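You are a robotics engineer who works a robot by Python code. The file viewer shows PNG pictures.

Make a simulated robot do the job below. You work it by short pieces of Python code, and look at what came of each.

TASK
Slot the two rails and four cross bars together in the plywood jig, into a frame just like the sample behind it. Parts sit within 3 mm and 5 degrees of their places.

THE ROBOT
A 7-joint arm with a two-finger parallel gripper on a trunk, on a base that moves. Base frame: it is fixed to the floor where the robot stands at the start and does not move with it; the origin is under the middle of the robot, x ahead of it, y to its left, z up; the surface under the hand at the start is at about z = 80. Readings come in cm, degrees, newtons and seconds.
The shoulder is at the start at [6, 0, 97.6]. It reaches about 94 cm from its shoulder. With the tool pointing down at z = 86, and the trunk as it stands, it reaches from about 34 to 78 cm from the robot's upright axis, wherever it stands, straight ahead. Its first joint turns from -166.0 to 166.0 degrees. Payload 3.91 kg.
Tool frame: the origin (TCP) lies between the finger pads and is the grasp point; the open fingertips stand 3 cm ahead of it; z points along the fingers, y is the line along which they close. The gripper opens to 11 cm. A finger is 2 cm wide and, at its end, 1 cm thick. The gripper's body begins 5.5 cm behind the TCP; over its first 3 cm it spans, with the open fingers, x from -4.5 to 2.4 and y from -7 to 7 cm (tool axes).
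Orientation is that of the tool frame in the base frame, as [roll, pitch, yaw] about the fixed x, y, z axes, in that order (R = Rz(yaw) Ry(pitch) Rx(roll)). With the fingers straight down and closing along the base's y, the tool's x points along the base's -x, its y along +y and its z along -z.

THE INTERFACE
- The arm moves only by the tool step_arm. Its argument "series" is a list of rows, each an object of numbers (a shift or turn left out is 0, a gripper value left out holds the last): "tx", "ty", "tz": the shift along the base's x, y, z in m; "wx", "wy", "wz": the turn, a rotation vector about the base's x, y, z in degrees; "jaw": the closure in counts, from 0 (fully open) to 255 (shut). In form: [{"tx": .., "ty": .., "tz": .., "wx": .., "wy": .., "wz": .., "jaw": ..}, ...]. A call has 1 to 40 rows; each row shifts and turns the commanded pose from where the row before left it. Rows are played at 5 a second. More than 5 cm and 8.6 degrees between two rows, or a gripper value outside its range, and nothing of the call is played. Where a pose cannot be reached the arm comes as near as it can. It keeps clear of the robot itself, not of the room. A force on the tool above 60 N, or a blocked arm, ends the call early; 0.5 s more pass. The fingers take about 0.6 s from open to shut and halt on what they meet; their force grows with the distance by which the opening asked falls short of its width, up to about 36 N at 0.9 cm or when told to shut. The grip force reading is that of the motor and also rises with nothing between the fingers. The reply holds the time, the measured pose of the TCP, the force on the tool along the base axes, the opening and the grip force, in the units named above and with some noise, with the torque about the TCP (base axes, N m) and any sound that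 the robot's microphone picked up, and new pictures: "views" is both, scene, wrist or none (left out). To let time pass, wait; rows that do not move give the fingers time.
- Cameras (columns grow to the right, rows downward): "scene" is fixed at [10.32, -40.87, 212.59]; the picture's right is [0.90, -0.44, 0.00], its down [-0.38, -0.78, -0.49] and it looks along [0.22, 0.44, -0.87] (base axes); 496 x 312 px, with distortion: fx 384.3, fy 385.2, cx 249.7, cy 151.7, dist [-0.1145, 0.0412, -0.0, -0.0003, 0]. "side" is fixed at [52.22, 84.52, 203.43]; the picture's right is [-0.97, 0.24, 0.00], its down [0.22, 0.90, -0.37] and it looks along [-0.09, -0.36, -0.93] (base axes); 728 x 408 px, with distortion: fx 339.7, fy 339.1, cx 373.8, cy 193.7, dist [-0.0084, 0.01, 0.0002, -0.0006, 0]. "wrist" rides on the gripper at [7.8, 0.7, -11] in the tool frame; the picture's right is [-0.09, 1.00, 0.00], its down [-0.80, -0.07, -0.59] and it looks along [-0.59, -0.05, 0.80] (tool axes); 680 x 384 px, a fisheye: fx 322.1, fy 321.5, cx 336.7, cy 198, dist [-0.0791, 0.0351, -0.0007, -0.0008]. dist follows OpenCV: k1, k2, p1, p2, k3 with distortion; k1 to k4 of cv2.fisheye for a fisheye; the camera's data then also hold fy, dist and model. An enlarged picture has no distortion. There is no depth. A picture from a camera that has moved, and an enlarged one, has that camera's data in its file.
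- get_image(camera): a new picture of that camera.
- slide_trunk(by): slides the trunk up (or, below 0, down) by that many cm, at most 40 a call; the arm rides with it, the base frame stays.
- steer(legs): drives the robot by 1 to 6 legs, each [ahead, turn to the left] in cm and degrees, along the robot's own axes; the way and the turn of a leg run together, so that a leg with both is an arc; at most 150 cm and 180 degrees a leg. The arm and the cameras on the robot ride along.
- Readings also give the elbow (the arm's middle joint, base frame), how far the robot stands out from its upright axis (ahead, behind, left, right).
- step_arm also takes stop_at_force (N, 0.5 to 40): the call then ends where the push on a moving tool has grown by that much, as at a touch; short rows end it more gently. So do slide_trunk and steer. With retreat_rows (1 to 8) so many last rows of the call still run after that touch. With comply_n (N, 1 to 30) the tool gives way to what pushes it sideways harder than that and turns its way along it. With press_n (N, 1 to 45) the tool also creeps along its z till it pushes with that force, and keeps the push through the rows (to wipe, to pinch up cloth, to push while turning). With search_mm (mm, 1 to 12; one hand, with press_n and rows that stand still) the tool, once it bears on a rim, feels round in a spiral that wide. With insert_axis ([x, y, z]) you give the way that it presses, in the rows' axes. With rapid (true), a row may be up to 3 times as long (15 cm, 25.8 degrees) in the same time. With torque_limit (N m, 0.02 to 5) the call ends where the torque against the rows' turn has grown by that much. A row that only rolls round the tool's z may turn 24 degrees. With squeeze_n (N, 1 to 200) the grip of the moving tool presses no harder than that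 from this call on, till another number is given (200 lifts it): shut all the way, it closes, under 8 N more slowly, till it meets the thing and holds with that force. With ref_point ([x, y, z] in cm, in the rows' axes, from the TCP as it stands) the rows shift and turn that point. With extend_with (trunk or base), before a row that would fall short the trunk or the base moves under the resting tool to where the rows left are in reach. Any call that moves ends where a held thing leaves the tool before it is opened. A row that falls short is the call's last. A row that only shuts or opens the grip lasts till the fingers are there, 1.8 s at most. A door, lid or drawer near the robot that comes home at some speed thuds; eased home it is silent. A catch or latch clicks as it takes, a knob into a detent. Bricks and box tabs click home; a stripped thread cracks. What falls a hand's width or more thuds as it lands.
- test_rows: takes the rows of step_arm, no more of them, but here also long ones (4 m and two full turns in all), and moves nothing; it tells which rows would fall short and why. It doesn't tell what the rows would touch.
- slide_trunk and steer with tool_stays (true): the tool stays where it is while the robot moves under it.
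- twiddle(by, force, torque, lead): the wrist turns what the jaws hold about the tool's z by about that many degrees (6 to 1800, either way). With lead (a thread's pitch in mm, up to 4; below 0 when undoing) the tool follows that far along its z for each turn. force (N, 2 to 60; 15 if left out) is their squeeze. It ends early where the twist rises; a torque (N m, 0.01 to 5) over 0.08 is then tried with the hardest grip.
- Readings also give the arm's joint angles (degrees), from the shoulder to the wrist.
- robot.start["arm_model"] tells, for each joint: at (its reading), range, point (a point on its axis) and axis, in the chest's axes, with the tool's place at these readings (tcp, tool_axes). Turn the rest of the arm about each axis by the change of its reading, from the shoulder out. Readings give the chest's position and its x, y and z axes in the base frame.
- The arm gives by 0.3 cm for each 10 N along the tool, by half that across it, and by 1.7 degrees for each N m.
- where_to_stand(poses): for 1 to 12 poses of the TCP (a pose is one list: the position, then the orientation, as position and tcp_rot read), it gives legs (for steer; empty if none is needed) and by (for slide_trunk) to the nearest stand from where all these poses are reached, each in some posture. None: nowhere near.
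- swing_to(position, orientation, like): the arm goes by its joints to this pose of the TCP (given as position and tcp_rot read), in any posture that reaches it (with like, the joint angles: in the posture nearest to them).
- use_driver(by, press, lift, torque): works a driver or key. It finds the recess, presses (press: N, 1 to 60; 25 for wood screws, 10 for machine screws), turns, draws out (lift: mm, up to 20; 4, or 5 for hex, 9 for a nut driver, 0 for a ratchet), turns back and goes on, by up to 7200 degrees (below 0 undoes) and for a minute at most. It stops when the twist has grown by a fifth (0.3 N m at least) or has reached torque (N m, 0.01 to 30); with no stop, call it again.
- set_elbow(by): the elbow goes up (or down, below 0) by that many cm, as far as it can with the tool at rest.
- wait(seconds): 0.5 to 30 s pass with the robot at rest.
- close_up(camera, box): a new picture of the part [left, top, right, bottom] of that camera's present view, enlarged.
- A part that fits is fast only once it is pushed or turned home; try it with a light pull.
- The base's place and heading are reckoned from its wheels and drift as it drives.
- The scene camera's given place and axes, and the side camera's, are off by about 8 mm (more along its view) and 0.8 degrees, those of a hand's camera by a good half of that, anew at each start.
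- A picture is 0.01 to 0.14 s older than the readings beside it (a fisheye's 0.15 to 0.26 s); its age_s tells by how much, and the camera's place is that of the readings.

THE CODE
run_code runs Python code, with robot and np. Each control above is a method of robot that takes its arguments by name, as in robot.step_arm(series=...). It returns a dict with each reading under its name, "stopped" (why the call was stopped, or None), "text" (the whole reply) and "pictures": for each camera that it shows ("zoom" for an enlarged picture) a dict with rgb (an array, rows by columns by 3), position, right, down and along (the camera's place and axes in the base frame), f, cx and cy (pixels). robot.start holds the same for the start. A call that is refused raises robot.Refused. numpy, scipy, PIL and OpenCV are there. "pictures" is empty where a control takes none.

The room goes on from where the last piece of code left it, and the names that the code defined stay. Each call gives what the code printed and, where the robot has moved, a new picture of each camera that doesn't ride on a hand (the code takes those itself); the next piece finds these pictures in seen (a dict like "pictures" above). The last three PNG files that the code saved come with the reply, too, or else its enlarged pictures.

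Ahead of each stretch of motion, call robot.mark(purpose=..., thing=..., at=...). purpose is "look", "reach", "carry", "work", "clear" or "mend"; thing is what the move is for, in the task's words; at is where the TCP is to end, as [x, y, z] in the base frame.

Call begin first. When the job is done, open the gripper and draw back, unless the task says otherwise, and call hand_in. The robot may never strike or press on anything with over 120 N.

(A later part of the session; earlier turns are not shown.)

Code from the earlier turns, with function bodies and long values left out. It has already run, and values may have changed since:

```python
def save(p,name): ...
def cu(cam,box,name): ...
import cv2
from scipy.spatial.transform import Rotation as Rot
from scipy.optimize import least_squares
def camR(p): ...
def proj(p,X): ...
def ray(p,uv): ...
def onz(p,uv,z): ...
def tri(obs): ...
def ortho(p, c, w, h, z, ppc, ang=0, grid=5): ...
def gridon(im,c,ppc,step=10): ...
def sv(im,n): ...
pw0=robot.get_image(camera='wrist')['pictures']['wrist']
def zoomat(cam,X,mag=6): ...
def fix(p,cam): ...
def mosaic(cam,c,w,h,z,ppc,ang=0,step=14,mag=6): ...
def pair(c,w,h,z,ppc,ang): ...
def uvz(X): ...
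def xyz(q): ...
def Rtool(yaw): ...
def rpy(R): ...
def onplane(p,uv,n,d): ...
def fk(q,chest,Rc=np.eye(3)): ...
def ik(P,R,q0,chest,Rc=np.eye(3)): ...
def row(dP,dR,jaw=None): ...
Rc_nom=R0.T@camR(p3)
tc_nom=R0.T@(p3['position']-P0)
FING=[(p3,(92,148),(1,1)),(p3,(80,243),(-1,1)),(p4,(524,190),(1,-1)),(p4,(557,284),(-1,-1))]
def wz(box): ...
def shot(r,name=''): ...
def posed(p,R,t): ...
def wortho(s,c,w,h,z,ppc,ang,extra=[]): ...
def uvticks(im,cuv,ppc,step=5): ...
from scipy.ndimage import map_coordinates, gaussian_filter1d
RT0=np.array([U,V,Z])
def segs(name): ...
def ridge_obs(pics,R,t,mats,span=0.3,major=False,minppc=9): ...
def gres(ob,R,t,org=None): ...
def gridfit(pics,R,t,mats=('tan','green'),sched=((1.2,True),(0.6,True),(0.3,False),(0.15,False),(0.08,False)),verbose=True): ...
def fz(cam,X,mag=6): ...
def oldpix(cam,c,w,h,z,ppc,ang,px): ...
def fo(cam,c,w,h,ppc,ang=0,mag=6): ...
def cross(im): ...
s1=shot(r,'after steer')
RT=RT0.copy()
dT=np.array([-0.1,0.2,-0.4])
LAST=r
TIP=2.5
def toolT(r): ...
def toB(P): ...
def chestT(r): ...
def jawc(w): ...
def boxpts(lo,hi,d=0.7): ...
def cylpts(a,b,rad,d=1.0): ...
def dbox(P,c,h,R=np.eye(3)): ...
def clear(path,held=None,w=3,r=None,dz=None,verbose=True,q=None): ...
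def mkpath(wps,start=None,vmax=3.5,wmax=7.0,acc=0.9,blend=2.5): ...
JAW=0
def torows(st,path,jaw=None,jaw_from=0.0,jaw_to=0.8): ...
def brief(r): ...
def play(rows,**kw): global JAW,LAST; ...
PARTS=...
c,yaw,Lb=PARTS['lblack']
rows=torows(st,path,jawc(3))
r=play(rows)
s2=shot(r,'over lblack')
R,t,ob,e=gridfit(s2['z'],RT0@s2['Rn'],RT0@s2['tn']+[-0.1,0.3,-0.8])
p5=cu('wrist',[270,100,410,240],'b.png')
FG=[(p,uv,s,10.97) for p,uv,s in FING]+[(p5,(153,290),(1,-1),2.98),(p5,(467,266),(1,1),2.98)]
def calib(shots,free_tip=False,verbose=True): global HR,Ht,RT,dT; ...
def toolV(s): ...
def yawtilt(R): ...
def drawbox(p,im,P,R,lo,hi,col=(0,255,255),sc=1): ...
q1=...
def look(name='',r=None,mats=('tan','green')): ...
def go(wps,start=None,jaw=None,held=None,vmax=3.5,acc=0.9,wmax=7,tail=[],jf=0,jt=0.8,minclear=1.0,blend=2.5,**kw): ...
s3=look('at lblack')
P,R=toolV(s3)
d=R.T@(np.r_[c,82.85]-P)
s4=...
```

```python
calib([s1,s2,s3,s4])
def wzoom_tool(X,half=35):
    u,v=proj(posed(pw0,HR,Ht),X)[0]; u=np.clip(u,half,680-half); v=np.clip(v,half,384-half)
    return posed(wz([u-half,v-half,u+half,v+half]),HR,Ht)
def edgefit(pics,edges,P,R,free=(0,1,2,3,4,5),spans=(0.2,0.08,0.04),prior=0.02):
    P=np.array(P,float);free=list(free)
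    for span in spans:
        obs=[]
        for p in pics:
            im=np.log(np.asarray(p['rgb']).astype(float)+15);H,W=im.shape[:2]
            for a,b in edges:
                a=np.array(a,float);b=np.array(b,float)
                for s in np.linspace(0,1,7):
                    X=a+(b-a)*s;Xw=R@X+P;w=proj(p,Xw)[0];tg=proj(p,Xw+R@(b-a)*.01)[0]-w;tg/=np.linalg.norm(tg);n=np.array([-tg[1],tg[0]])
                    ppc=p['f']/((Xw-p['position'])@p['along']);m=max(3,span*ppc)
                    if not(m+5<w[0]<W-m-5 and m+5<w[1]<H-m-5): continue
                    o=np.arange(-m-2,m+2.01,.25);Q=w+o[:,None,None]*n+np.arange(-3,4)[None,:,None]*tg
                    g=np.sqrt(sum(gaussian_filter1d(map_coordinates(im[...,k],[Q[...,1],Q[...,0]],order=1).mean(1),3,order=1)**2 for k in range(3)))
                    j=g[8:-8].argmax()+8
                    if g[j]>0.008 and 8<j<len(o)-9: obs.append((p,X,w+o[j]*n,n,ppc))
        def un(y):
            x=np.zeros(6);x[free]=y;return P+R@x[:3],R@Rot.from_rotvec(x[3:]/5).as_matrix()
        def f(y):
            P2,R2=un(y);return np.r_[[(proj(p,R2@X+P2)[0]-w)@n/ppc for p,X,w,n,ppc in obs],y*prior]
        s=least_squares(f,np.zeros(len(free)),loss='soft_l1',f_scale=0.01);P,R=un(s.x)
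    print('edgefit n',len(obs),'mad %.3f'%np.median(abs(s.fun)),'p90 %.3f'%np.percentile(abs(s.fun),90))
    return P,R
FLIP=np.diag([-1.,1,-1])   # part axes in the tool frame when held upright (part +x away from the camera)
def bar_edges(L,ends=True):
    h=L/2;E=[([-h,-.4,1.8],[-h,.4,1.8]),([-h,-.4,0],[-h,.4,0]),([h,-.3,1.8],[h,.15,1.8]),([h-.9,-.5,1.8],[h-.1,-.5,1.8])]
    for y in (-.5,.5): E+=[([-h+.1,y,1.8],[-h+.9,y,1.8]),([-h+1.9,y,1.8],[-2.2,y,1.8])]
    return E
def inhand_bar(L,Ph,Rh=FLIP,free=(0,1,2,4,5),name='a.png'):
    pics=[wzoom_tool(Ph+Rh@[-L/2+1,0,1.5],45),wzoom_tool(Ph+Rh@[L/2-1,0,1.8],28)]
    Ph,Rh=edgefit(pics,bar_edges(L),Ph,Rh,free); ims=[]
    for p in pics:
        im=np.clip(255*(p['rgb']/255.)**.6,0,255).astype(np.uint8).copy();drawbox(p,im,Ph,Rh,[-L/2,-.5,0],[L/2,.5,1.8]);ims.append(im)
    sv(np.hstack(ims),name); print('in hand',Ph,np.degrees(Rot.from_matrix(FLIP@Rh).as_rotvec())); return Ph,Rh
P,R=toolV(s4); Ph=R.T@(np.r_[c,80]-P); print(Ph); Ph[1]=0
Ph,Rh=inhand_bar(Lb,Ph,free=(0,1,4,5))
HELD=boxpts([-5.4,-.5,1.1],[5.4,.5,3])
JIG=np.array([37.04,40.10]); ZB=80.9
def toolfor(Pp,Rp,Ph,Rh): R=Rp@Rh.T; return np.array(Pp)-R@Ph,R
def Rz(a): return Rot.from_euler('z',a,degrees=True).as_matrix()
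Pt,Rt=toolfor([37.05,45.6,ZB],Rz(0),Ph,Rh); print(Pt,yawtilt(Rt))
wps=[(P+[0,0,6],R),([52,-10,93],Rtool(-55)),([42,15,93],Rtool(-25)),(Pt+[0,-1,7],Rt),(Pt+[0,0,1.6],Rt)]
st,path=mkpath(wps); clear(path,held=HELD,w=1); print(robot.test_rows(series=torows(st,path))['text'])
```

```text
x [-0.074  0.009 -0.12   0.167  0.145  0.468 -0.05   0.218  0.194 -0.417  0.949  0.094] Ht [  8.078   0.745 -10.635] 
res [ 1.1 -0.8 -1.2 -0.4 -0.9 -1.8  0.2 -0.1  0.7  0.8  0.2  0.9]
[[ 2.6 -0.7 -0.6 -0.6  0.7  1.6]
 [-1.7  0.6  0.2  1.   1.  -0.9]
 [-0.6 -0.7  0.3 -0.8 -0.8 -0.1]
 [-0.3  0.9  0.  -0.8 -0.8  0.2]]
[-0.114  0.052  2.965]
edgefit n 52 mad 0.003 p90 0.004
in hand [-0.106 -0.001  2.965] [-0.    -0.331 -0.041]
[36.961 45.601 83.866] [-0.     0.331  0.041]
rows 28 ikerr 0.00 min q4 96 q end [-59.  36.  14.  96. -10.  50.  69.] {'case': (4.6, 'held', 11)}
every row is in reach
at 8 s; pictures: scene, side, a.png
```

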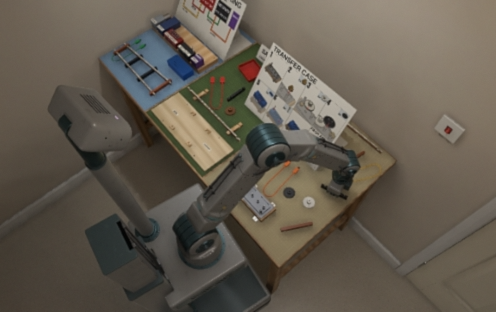

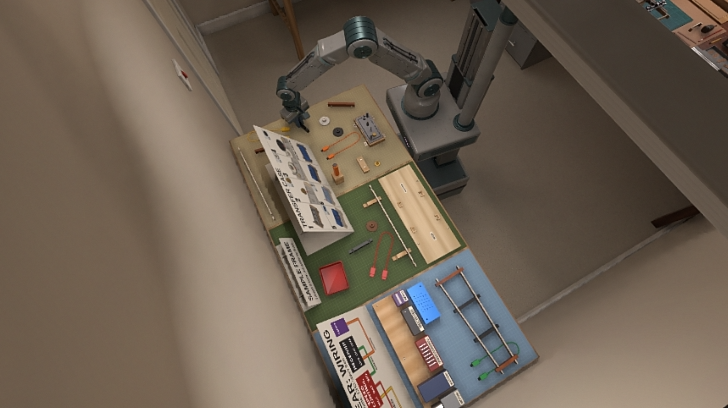

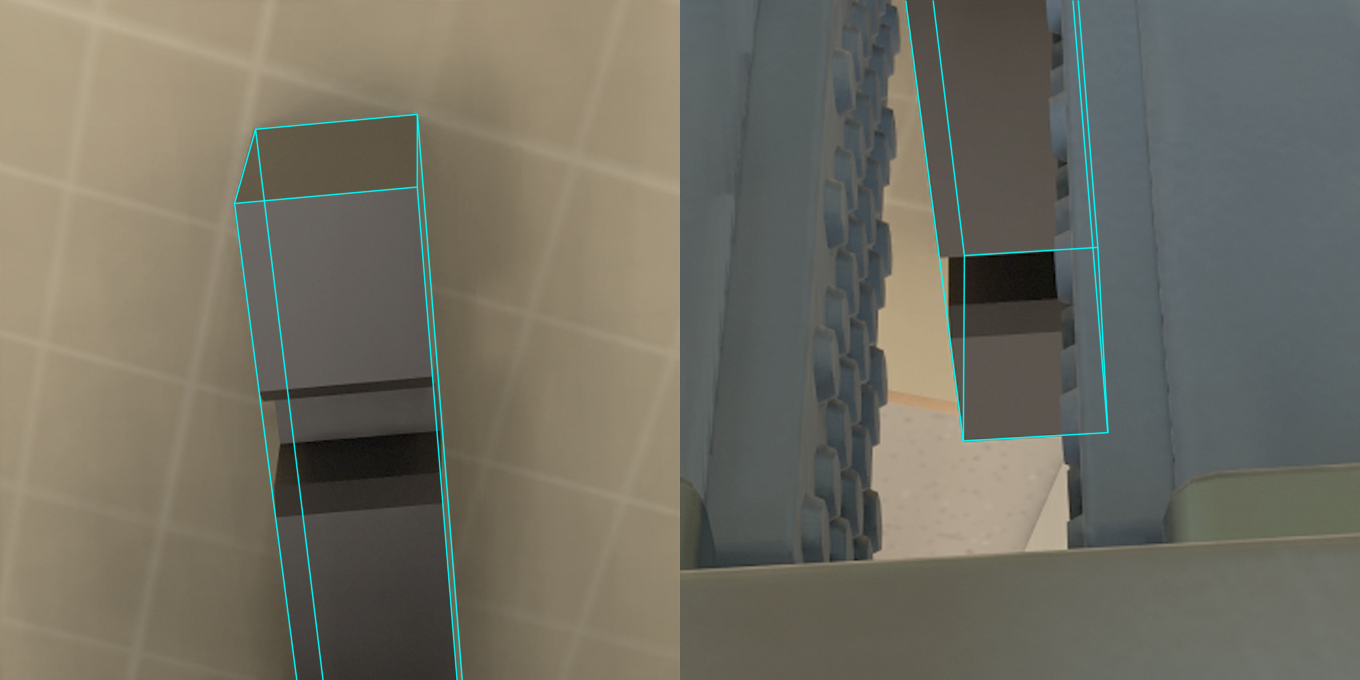

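```python
robot.mark(purpose='carry',thing='long black cross bar',at=toB(Pt))
go(wps,start=toolV(s4),held=HELD,tail=[{}])
s5=look('over wide',mats=('green',))
Ph,Rh=inhand_bar(Lb,Ph,Rh,free=(0,1,4,5))
def partpose(s): P,R=toolV(s); return P+R@Ph,R@Rh
def showpart(s):
    Pp,Rp=partpose(s); print('part',Pp,np.degrees(Rot.from_matrix(Rp).as_euler('xyz')))
showpart(s5)
save(s5['full'],'b.png'); sv(cross(wortho(s5,[37.04,40.1],20,15,81.5,60,0)),'c.png')
```

```text
rows 28 ikerr 0.00 min q4 96 q end [-59.  36.  14.  96. -10.  50.  69.] {'case': (4.6, 'held', 11)}
T [36.75  45.459 85.363] rot [ 0.2   0.4  -0.25] F [-0.2, 0.3, -0.6] M [0.0, -0.02, 0.0] w 0.88 g 36.2 q [-58.2, 35.6, 15.1, 96.7, -11.1, 49.0, 70.3] chest 97.66 stopped: None ["joints allow a turn about the tool's z of: [150.0, -280.0]"]
n 217 mad 0.006 major/minor [np.float64(1.53), np.float64(1.76)] [29.012 46.222 96.231]
over wide seen [36.942 45.497 85.484] [ 0.243  0.781 -0.18 ] read [36.75  45.459 85.363] [ 0.202  0.399 -0.25 ]
edgefit n 49 mad 0.001 p90 0.005
in hand [-0.106 -0.005  2.965] [ 0.    -0.355 -0.068]
part [37.007 45.504 82.517] [ 0.239  0.427 -0.248]
at 14 s; pictures: scene, side, a.png, b.png, c.png
```

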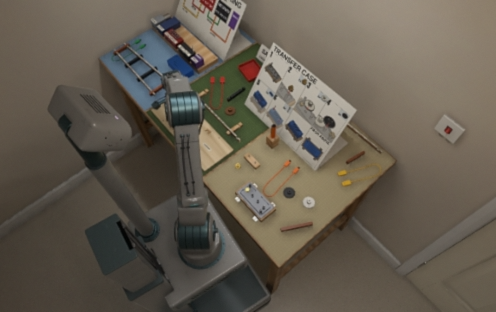

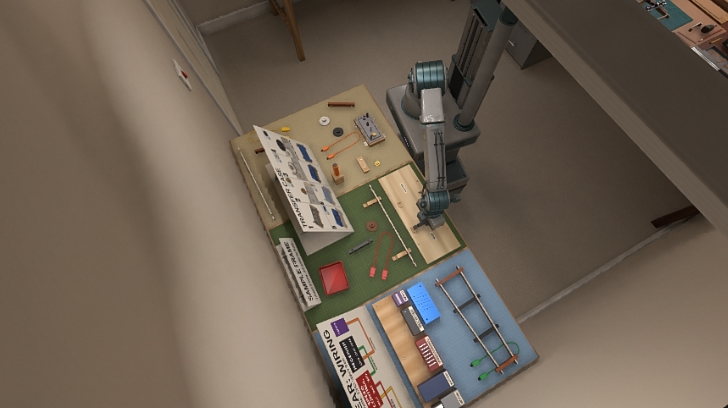

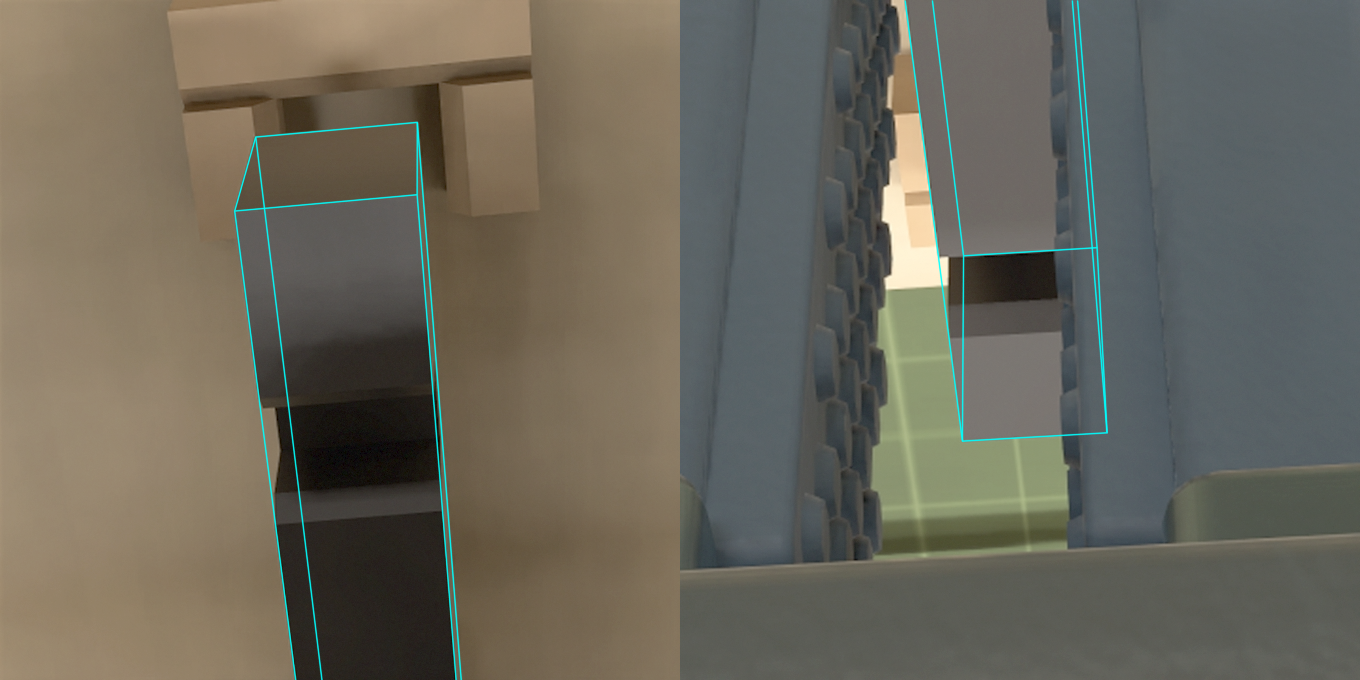

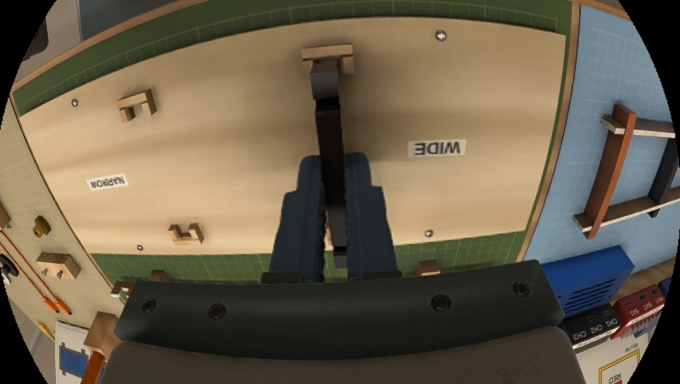

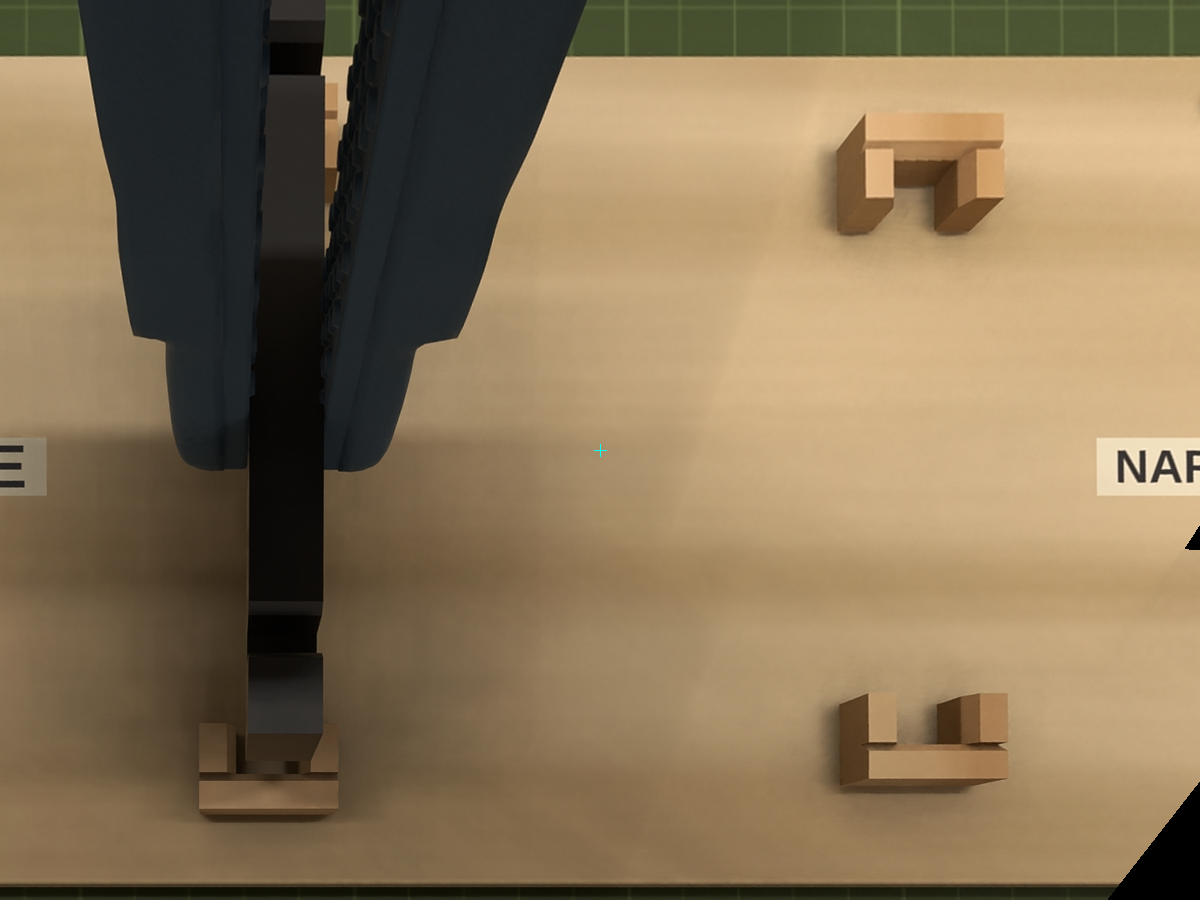

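```python
Pt,Rt=toolfor([37.05,45.61,ZB],Rz(0.05),Ph,Rh)
go([(Pt+[0,0,0.9],Rt),(Pt+[0,0,-0.3],Rt)],start=toolV(s5),vmax=0.2,acc=0.2,wmax=0.6,blend=0,stop_at_force=6,tail=[])
s6=look('in wide',mats=('green',))
Ph,Rh=inhand_bar(Lb,Ph,Rh,free=(0,1,2,4,5)); showpart(s6)
def big(cam,X,name,mag=8):
    q1=fz(cam,X,mag); sv(cv2.resize(np.clip(255*(q1['rgb']/255.)**.75,0,255).astype(np.uint8),None,fx=2,fy=2,interpolation=cv2.INTER_CUBIC),name); return q1
big('side',[37,45.6,82],'b.png');big('scene',[37,45.6,82],'c.png')
```

```text
rows 11 ikerr 0.00 min q4 96 q end [-58.  38.  15.  96. -12.  47.  70.] {}
T [36.913 45.573 83.883] rot [-0.    0.1   0.25] F [-2.1, -0.4, 1.0] M [-0.01, 0.11, -0.03] w 0.88 g 35.9 q [-58.6, 37.1, 14.6, 96.8, -11.7, 47.6, 70.3] chest 97.65 stopped: stopped in row 11: the force on the tool changed by as much as was asked; the commanded pose now lies on the row's line, as far along as the tool got ["joints allow a turn about the tool's z of: [150.0, -280.0]", "stopped in row 11: the force on the tool changed by as much as was asked; the commanded pose now lies on the row's line, as far along as the tool got"]
n 101 mad 0.002 major/minor [np.float64(1.54), np.float64(1.76)] [29.058 46.328 94.682]
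in wide seen [37.016 45.624 83.954] [-0.035  0.661  0.333] read [36.913 45.573 83.883] [-0.    0.1   0.25]
edgefit n 50 mad 0.003 p90 0.023
in hand [0.127 0.027 2.587] [ 0.002  2.223 -0.221]
part [36.859 45.649 81.369] [-0.036  2.885  0.111]
at 17 s; pictures: scene, side, a.png, b.png, c.png
```

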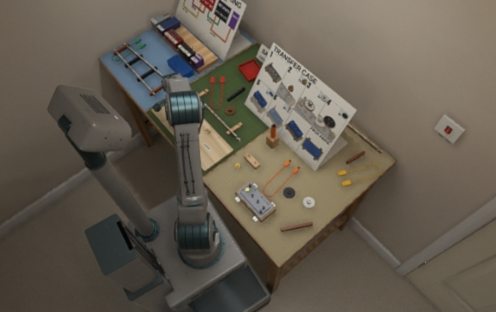

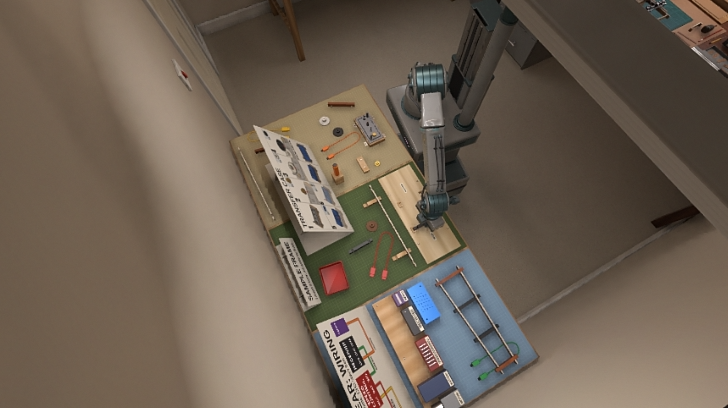

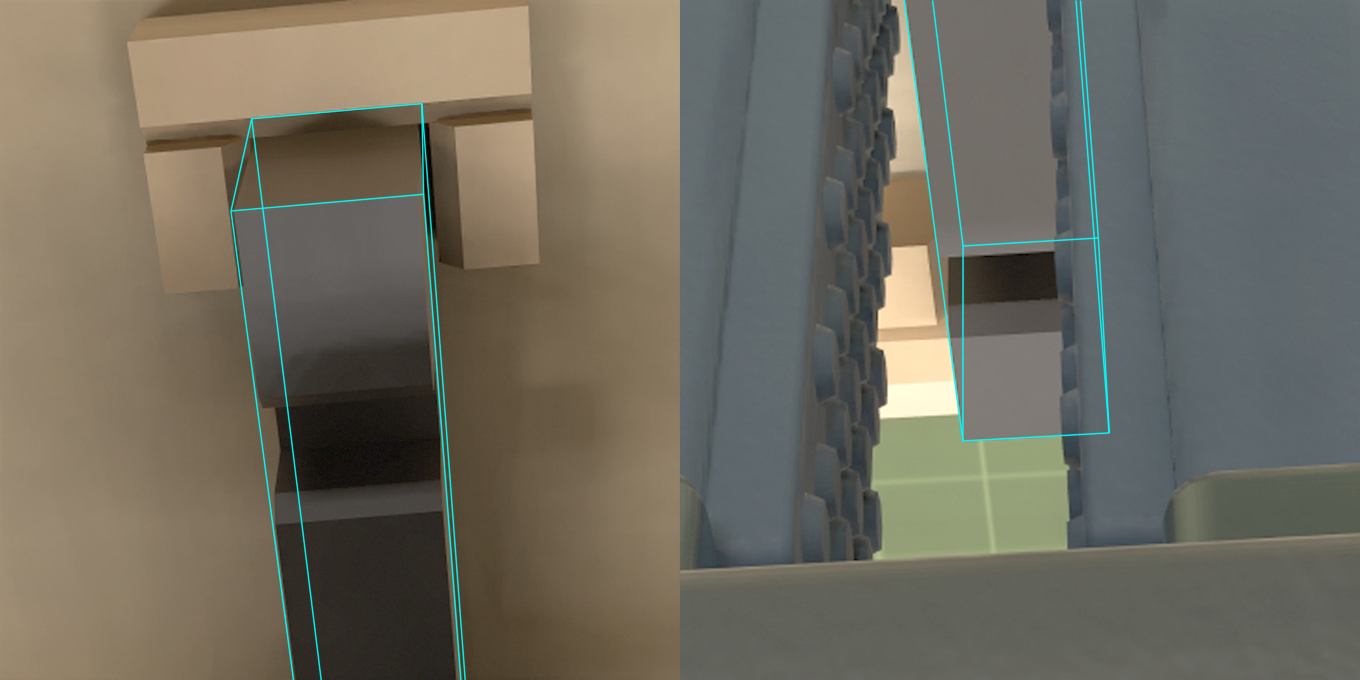

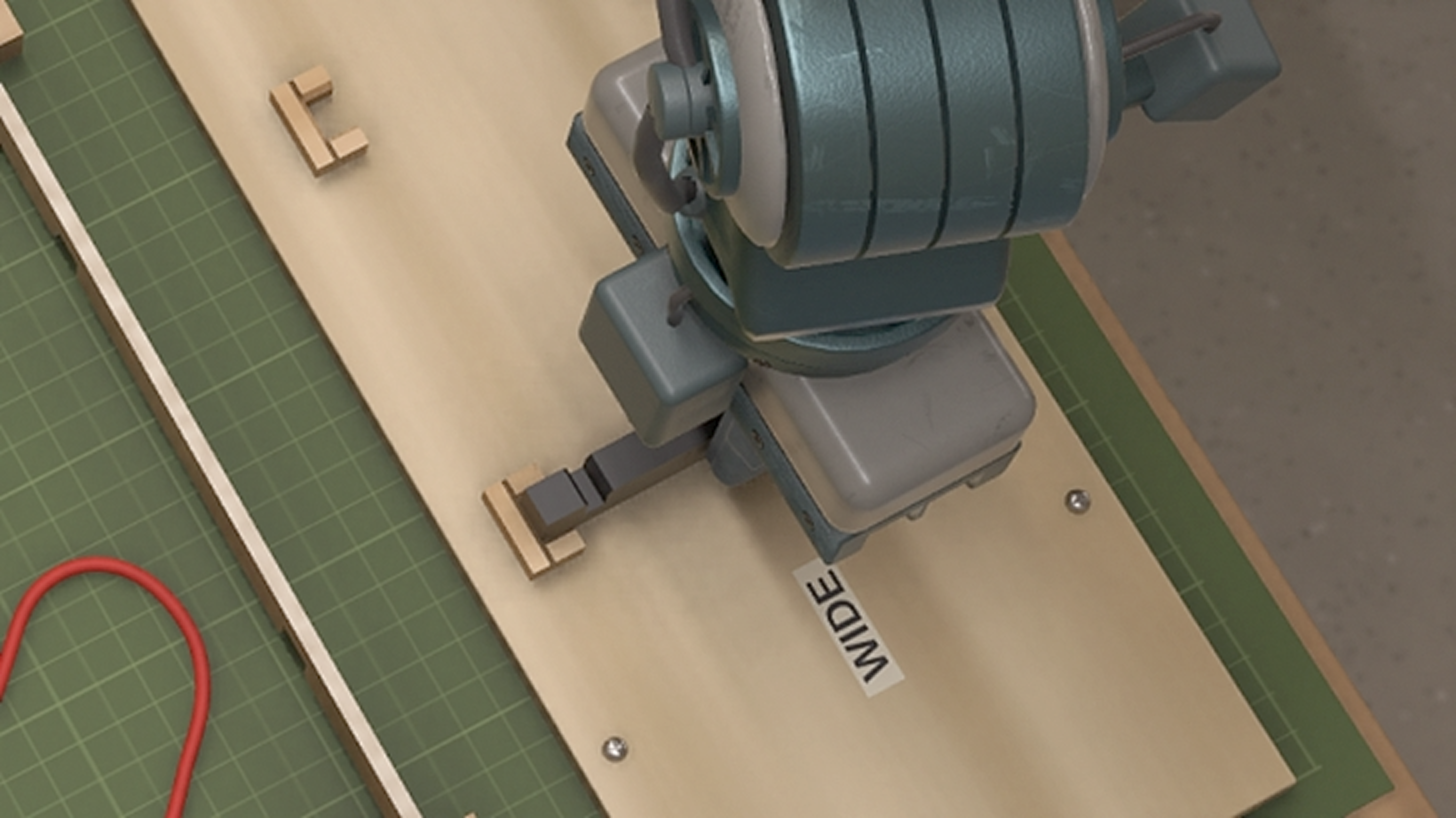

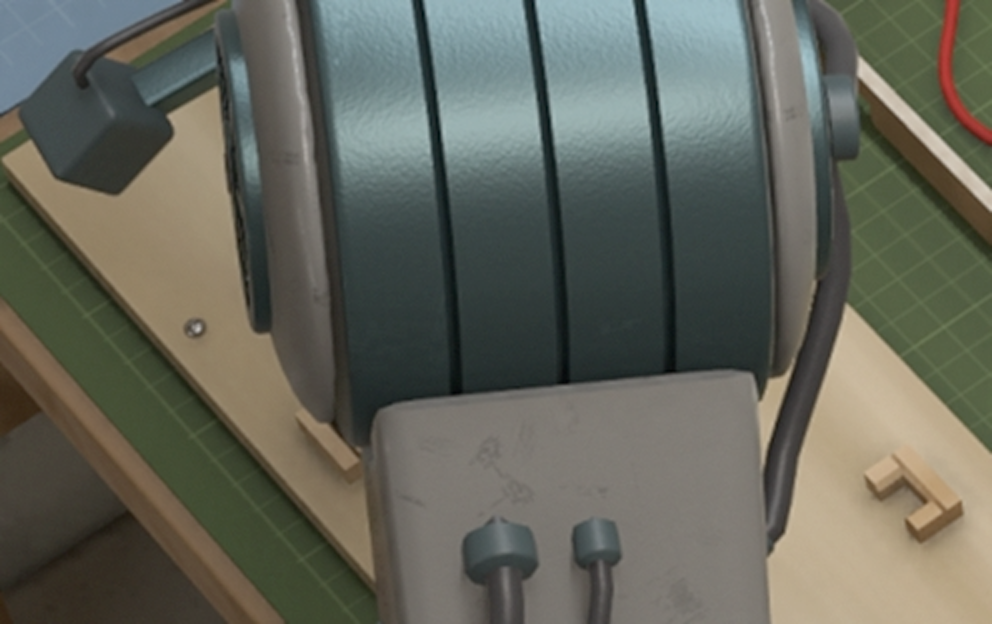

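```python
P,R=toolT(LAST)
robot.mark(purpose='clear',thing='long black cross bar',at=toB(P+[0,0,5]))
play([{'jaw':jawc(1.6)},{'jaw':jawc(2.8)}])
c,yaw,Lb=PARTS['sblack']
robot.mark(purpose='reach',thing='short black cross bar',at=toB([*c,82.9]))
go([(P+[0,0,6],R),([*c,89.5],Rtool(yaw)),([*c,85.5],Rtool(yaw))],tail=[{}])
s7=look('over sblack',mats=('green',)); save(s7['full'],'a.png')
sv(np.hstack([cross(fo(cam,[37.05,45.6,82.8],6,14,60)) for cam in ['side','scene']]+[cross(wortho(s7,c,6,14,81.8,60,yaw))]),'b.png')
```

```text
T [37.121 45.5   83.803] rot [-0.4  -0.2   0.25] F [0.4, 0.3, -0.5] M [0.01, 0.01, -0.01] w 2.78 g 0.1 q [-58.9, 37.3, 14.3, 96.6, -12.1, 47.8, 70.6] chest 97.66 stopped: None ['mean force: [-0.42, 0.33, 0.2]', "joints allow a turn about the tool's z of: [150.0, -280.0]"]
rows 15 ikerr 0.00 min q4 56 q end [-42.  56.  13.  57. -12.  68.  44.] {'placard': (3.1, 'hand', 14)}
T [62.39  41.805 85.443] rot [0.4  0.11 1.85] F [0.9, 0.2, 0.5] M [-0.02, -0.04, 0.0] w 2.78 g 0.1 q [-42.2, 55.4, 12.5, 57.9, -10.7, 67.4, 43.9] chest 97.66 stopped: None ["joints allow a turn about the tool's z of: [150.0, -230.0]"]
n 1001 mad 0.008 major/minor [np.float64(1.77), np.float64(1.72)] [54.395 42.327 96.11 ]
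over sblack seen [62.486 41.929 85.466] [0.495 0.035 1.802] read [62.39  41.805 85.443] [0.397 0.113 1.85 ]
at 21 s; pictures: scene, side, a.png, b.png
```

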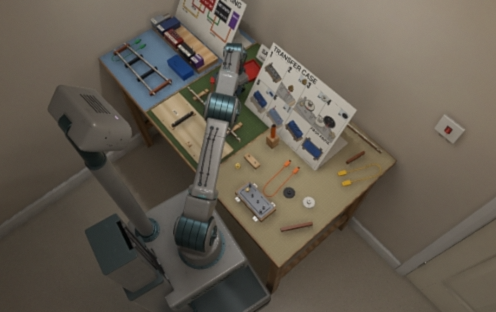

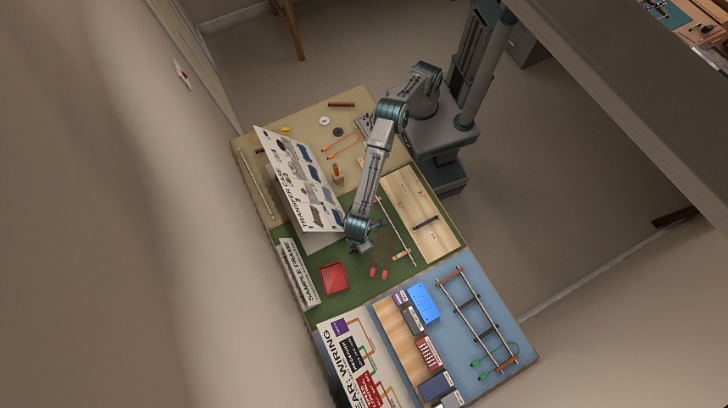

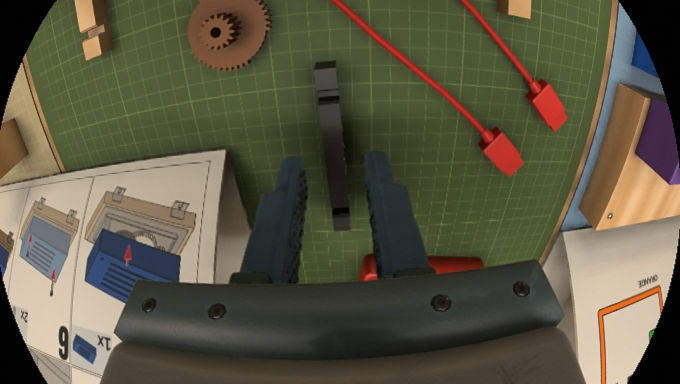

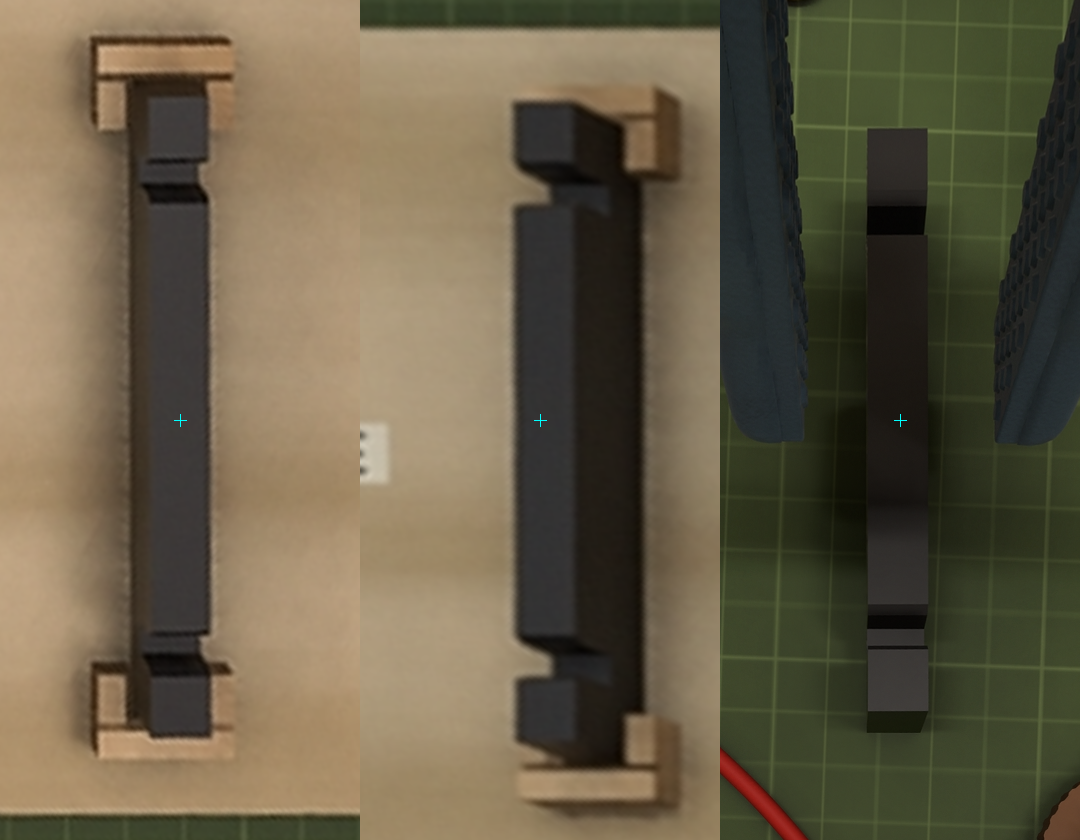

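```python
c=c+[0,0.04]
go([([*c,82.9],Rtool(yaw))],start=toolV(s7),vmax=1.5,acc=0.5,tail=[{'jaw':jawc(2.0)},{'jaw':jawc(1.3)},{'jaw':255},{}])
assert 0.7<LAST['gripper_width']<1.1
s8=look('holding sblack',mats=('green',))
P,R=toolV(s8); Ph=R.T@(np.r_[c,80]-P); print(Ph); Ph[1]=0
Ph,Rh=inhand_bar(Lb,Ph,free=(0,1,4,5))
Pt,Rt=toolfor([37.04,34.6,ZB],Rz(0.1),Ph,Rh)
robot.mark(purpose='carry',thing='short black cross bar',at=toB(Pt))
go([(P+[0,0,7],R),(Pt+[0,0,6],Rt),(Pt+[0,0,1.5],Rt)],start=(P,R),held=HELD,tail=[{}])
s9=look('over narrow',mats=('green',))
Ph,Rh=inhand_bar(Lb,Ph,Rh,free=(0,1,4,5)); showpart(s9)
sv(cross(wortho(s9,[37.04,40.1],20,15,81.5,60,0)),'c.png')
```

```text
rows 5 ikerr 0.00 min q4 57 q end [-42.  58.  12.  58. -11.  66.  44.] {'placard': (1.8, 'hand', 4)}
T [62.436 41.907 82.953] rot [-0.3  -0.11  2.05] F [-0.2, 0.0, 0.2] M [-0.02, -0.03, 0.0] w 0.87 g 36.4 q [-42.7, 57.3, 11.9, 58.2, -11.3, 65.7, 44.1] chest 97.66 stopped: None ['mean force: [0.3, -0.09, 0.0]', "joints allow a turn about the tool's z of: [150.0, -230.0]"]
n 760 mad 0.008 major/minor [np.float64(1.94), np.float64(1.73)] [54.354 42.46  93.579]
holding sblack seen [62.454 41.956 82.946] [-0.289 -0.002  2.085] read [62.436 41.907 82.953] [-0.296 -0.111  2.05 ]
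[-0.06  -0.028  2.946]
edgefit n 56 mad 0.006 p90 0.009
in hand [-0.125 -0.012  2.946] [-0.    -0.241  0.01 ]
rows 15 ikerr 0.00 min q4 56 q end [-50.  25.  15. 116.  -9.  40.  63.] {'placard': (2.1, 'hand', 0), 'tray': (3.5, 'held', 1)}
T [36.966 34.499 85.233] rot [-0.2  -0.    0.05] F [0.0, 0.3, 0.5] M [0.02, 0.04, 0.01] w 0.87 g 35.5 q [-49.8, 24.9, 15.2, 115.9, -9.8, 40.4, 63.4] chest 97.67 stopped: None ["joints allow a turn about the tool's z of: [160.0, -280.0]"]
n 228 mad 0.007 major/minor [np.float64(1.51), np.float64(1.7)] [28.933 35.398 96.078]
over narrow seen [37.002 34.647 85.436] [-0.048  0.05   0.02 ] read [36.966 34.499 85.233] [-0.2  -0.    0.05]
edgefit n 56 mad 0.003 p90 0.006
in hand [-0.125 -0.012  2.946] [ 0.    -0.233 -0.022]
part [37.124 34.633 82.489] [-0.047 -0.184 -0.002]
at 27 s; pictures: scene, side, a.png, c.png
```

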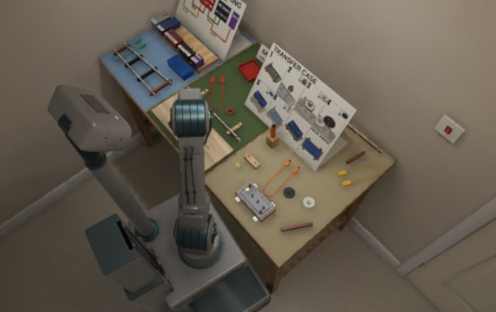

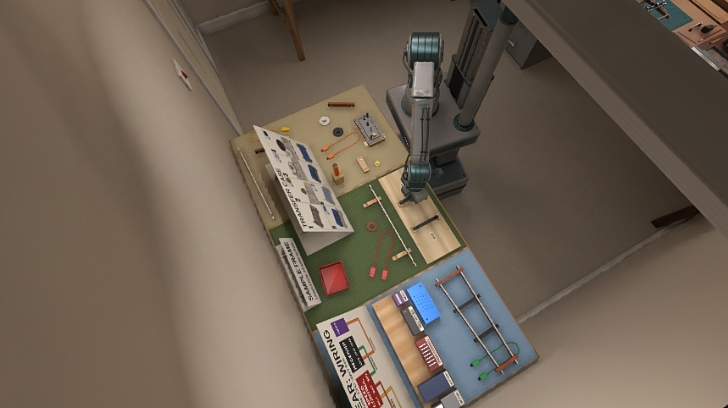

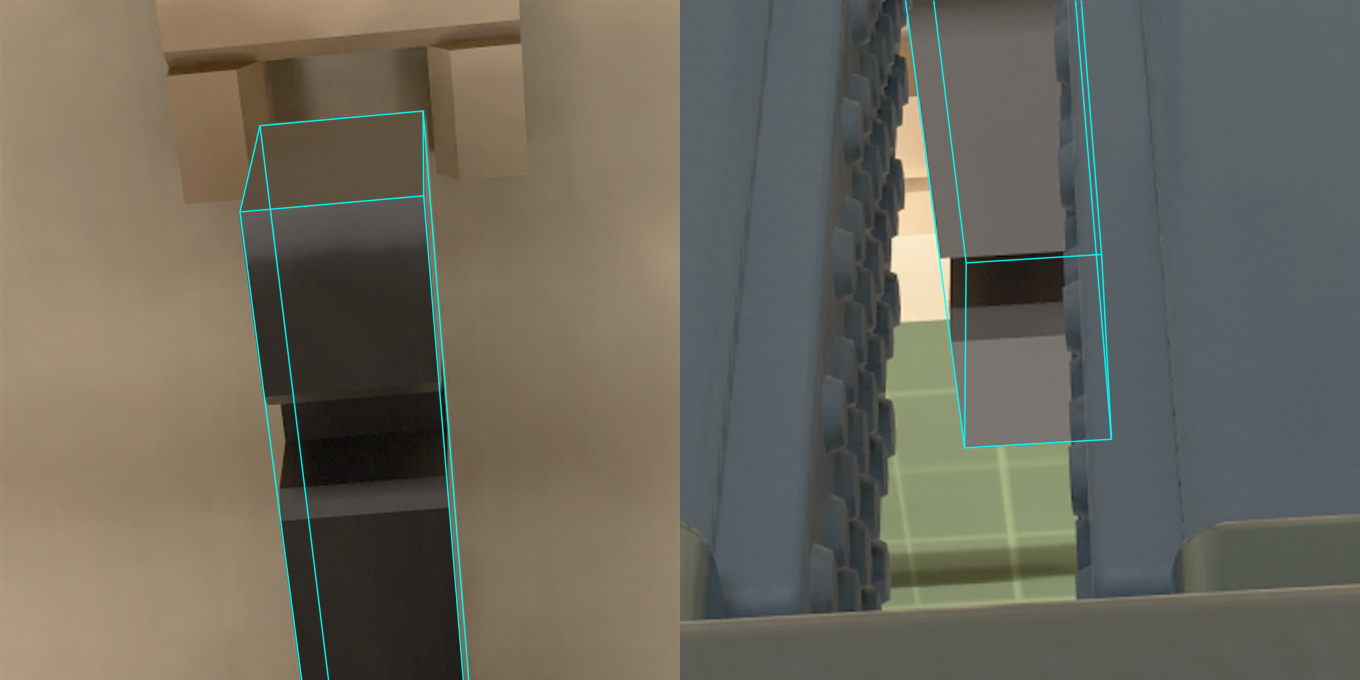

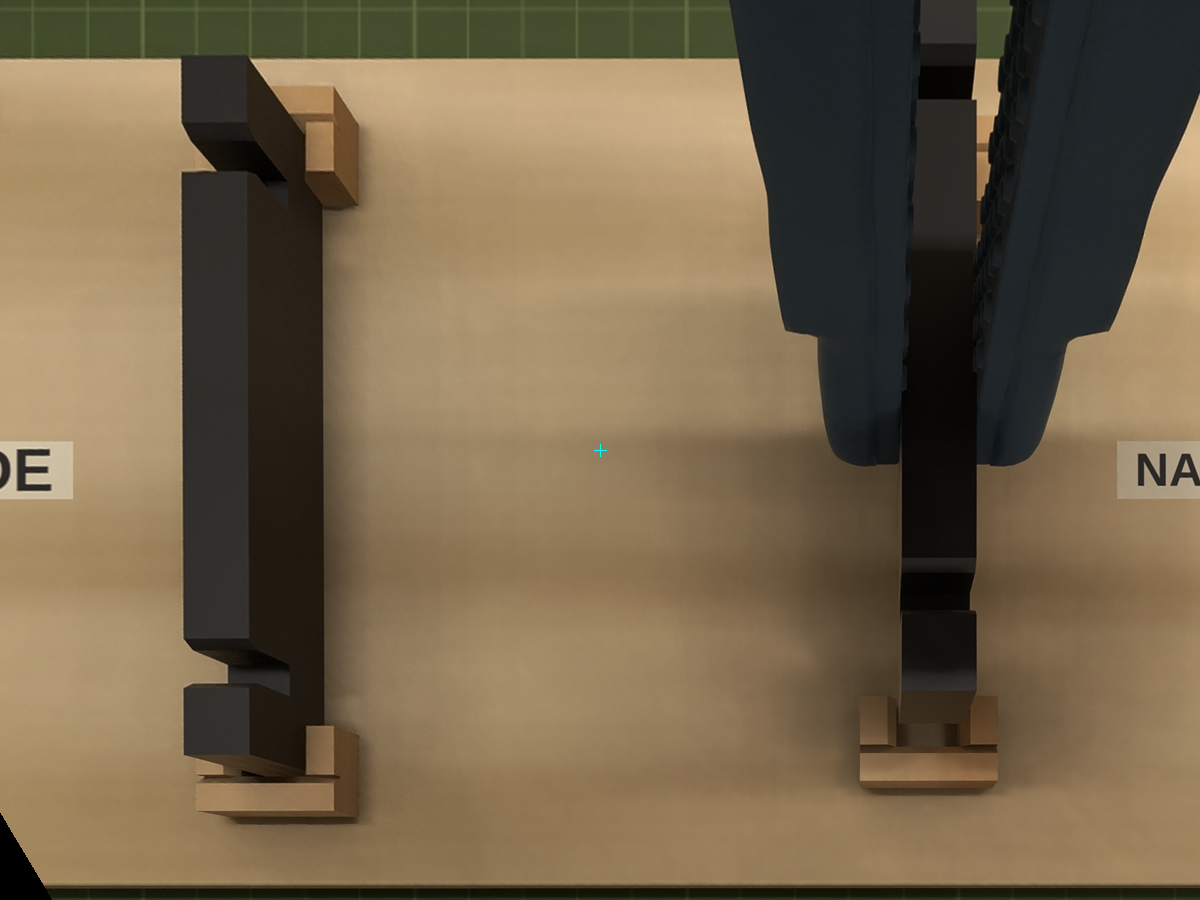

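```python
Pt,Rt=toolfor([37.04,34.61,ZB],Rz(0.1),Ph,Rh)
go([(Pt+[0,0,0.9],Rt),(Pt+[0,0,-0.3],Rt)],start=toolV(s9),vmax=0.25,acc=0.2,wmax=0.6,blend=0,stop_at_force=6)
s10=look('in narrow',mats=('green',)); showpart(s10)
save(wzoom_tool(Ph+Rh@[-Lb/2+.5,0,1.5],45),'a.png'); big('side',[38,38,82],'b.png')
sv(np.vstack([np.hstack([cross(fo(cam,c_,6,4,60)) for c_ in [[48.5,56.3,82.4],[48.5,40.1,82.4],[48.5,23.9,82.4]]]) for cam in ['side','scene']]),'c.png')
```

```text
rows 9 ikerr 0.00 min q4 116 q end [-50.  27.  15. 116. -11.  38.  64.] {}
T [36.828 34.606 83.703] rot [0.3  0.3  0.05] F [-0.9, -0.3, 0.6] M [0.03, -0.04, 0.02] w 0.87 g 35.9 q [-49.9, 26.5, 14.9, 116.7, -10.1, 38.0, 63.5] chest 97.67 stopped: stopped in row 8: the force on the tool changed by as much as was asked; the commanded pose now lies on the row's line, as far along as the tool got ["joints allow a turn about the tool's z of: [160.0, -280.0]", "stopped in row 8: the force on the tool changed by as much as was asked; the commanded pose now lies on the row's line, as far along as the tool got"]
n 106 mad 0.003 major/minor [np.float64(1.45), np.float64(1.7)] [28.886 35.309 94.499]
in narrow seen [36.909 34.619 83.818] [0.252 0.297 0.054] read [36.828 34.606 83.703] [0.3   0.3   0.049]
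part [37.019 34.62  80.872] [0.253 0.064 0.031]
at 30 s; pictures: scene, side, a.png, b.png, c.png
```

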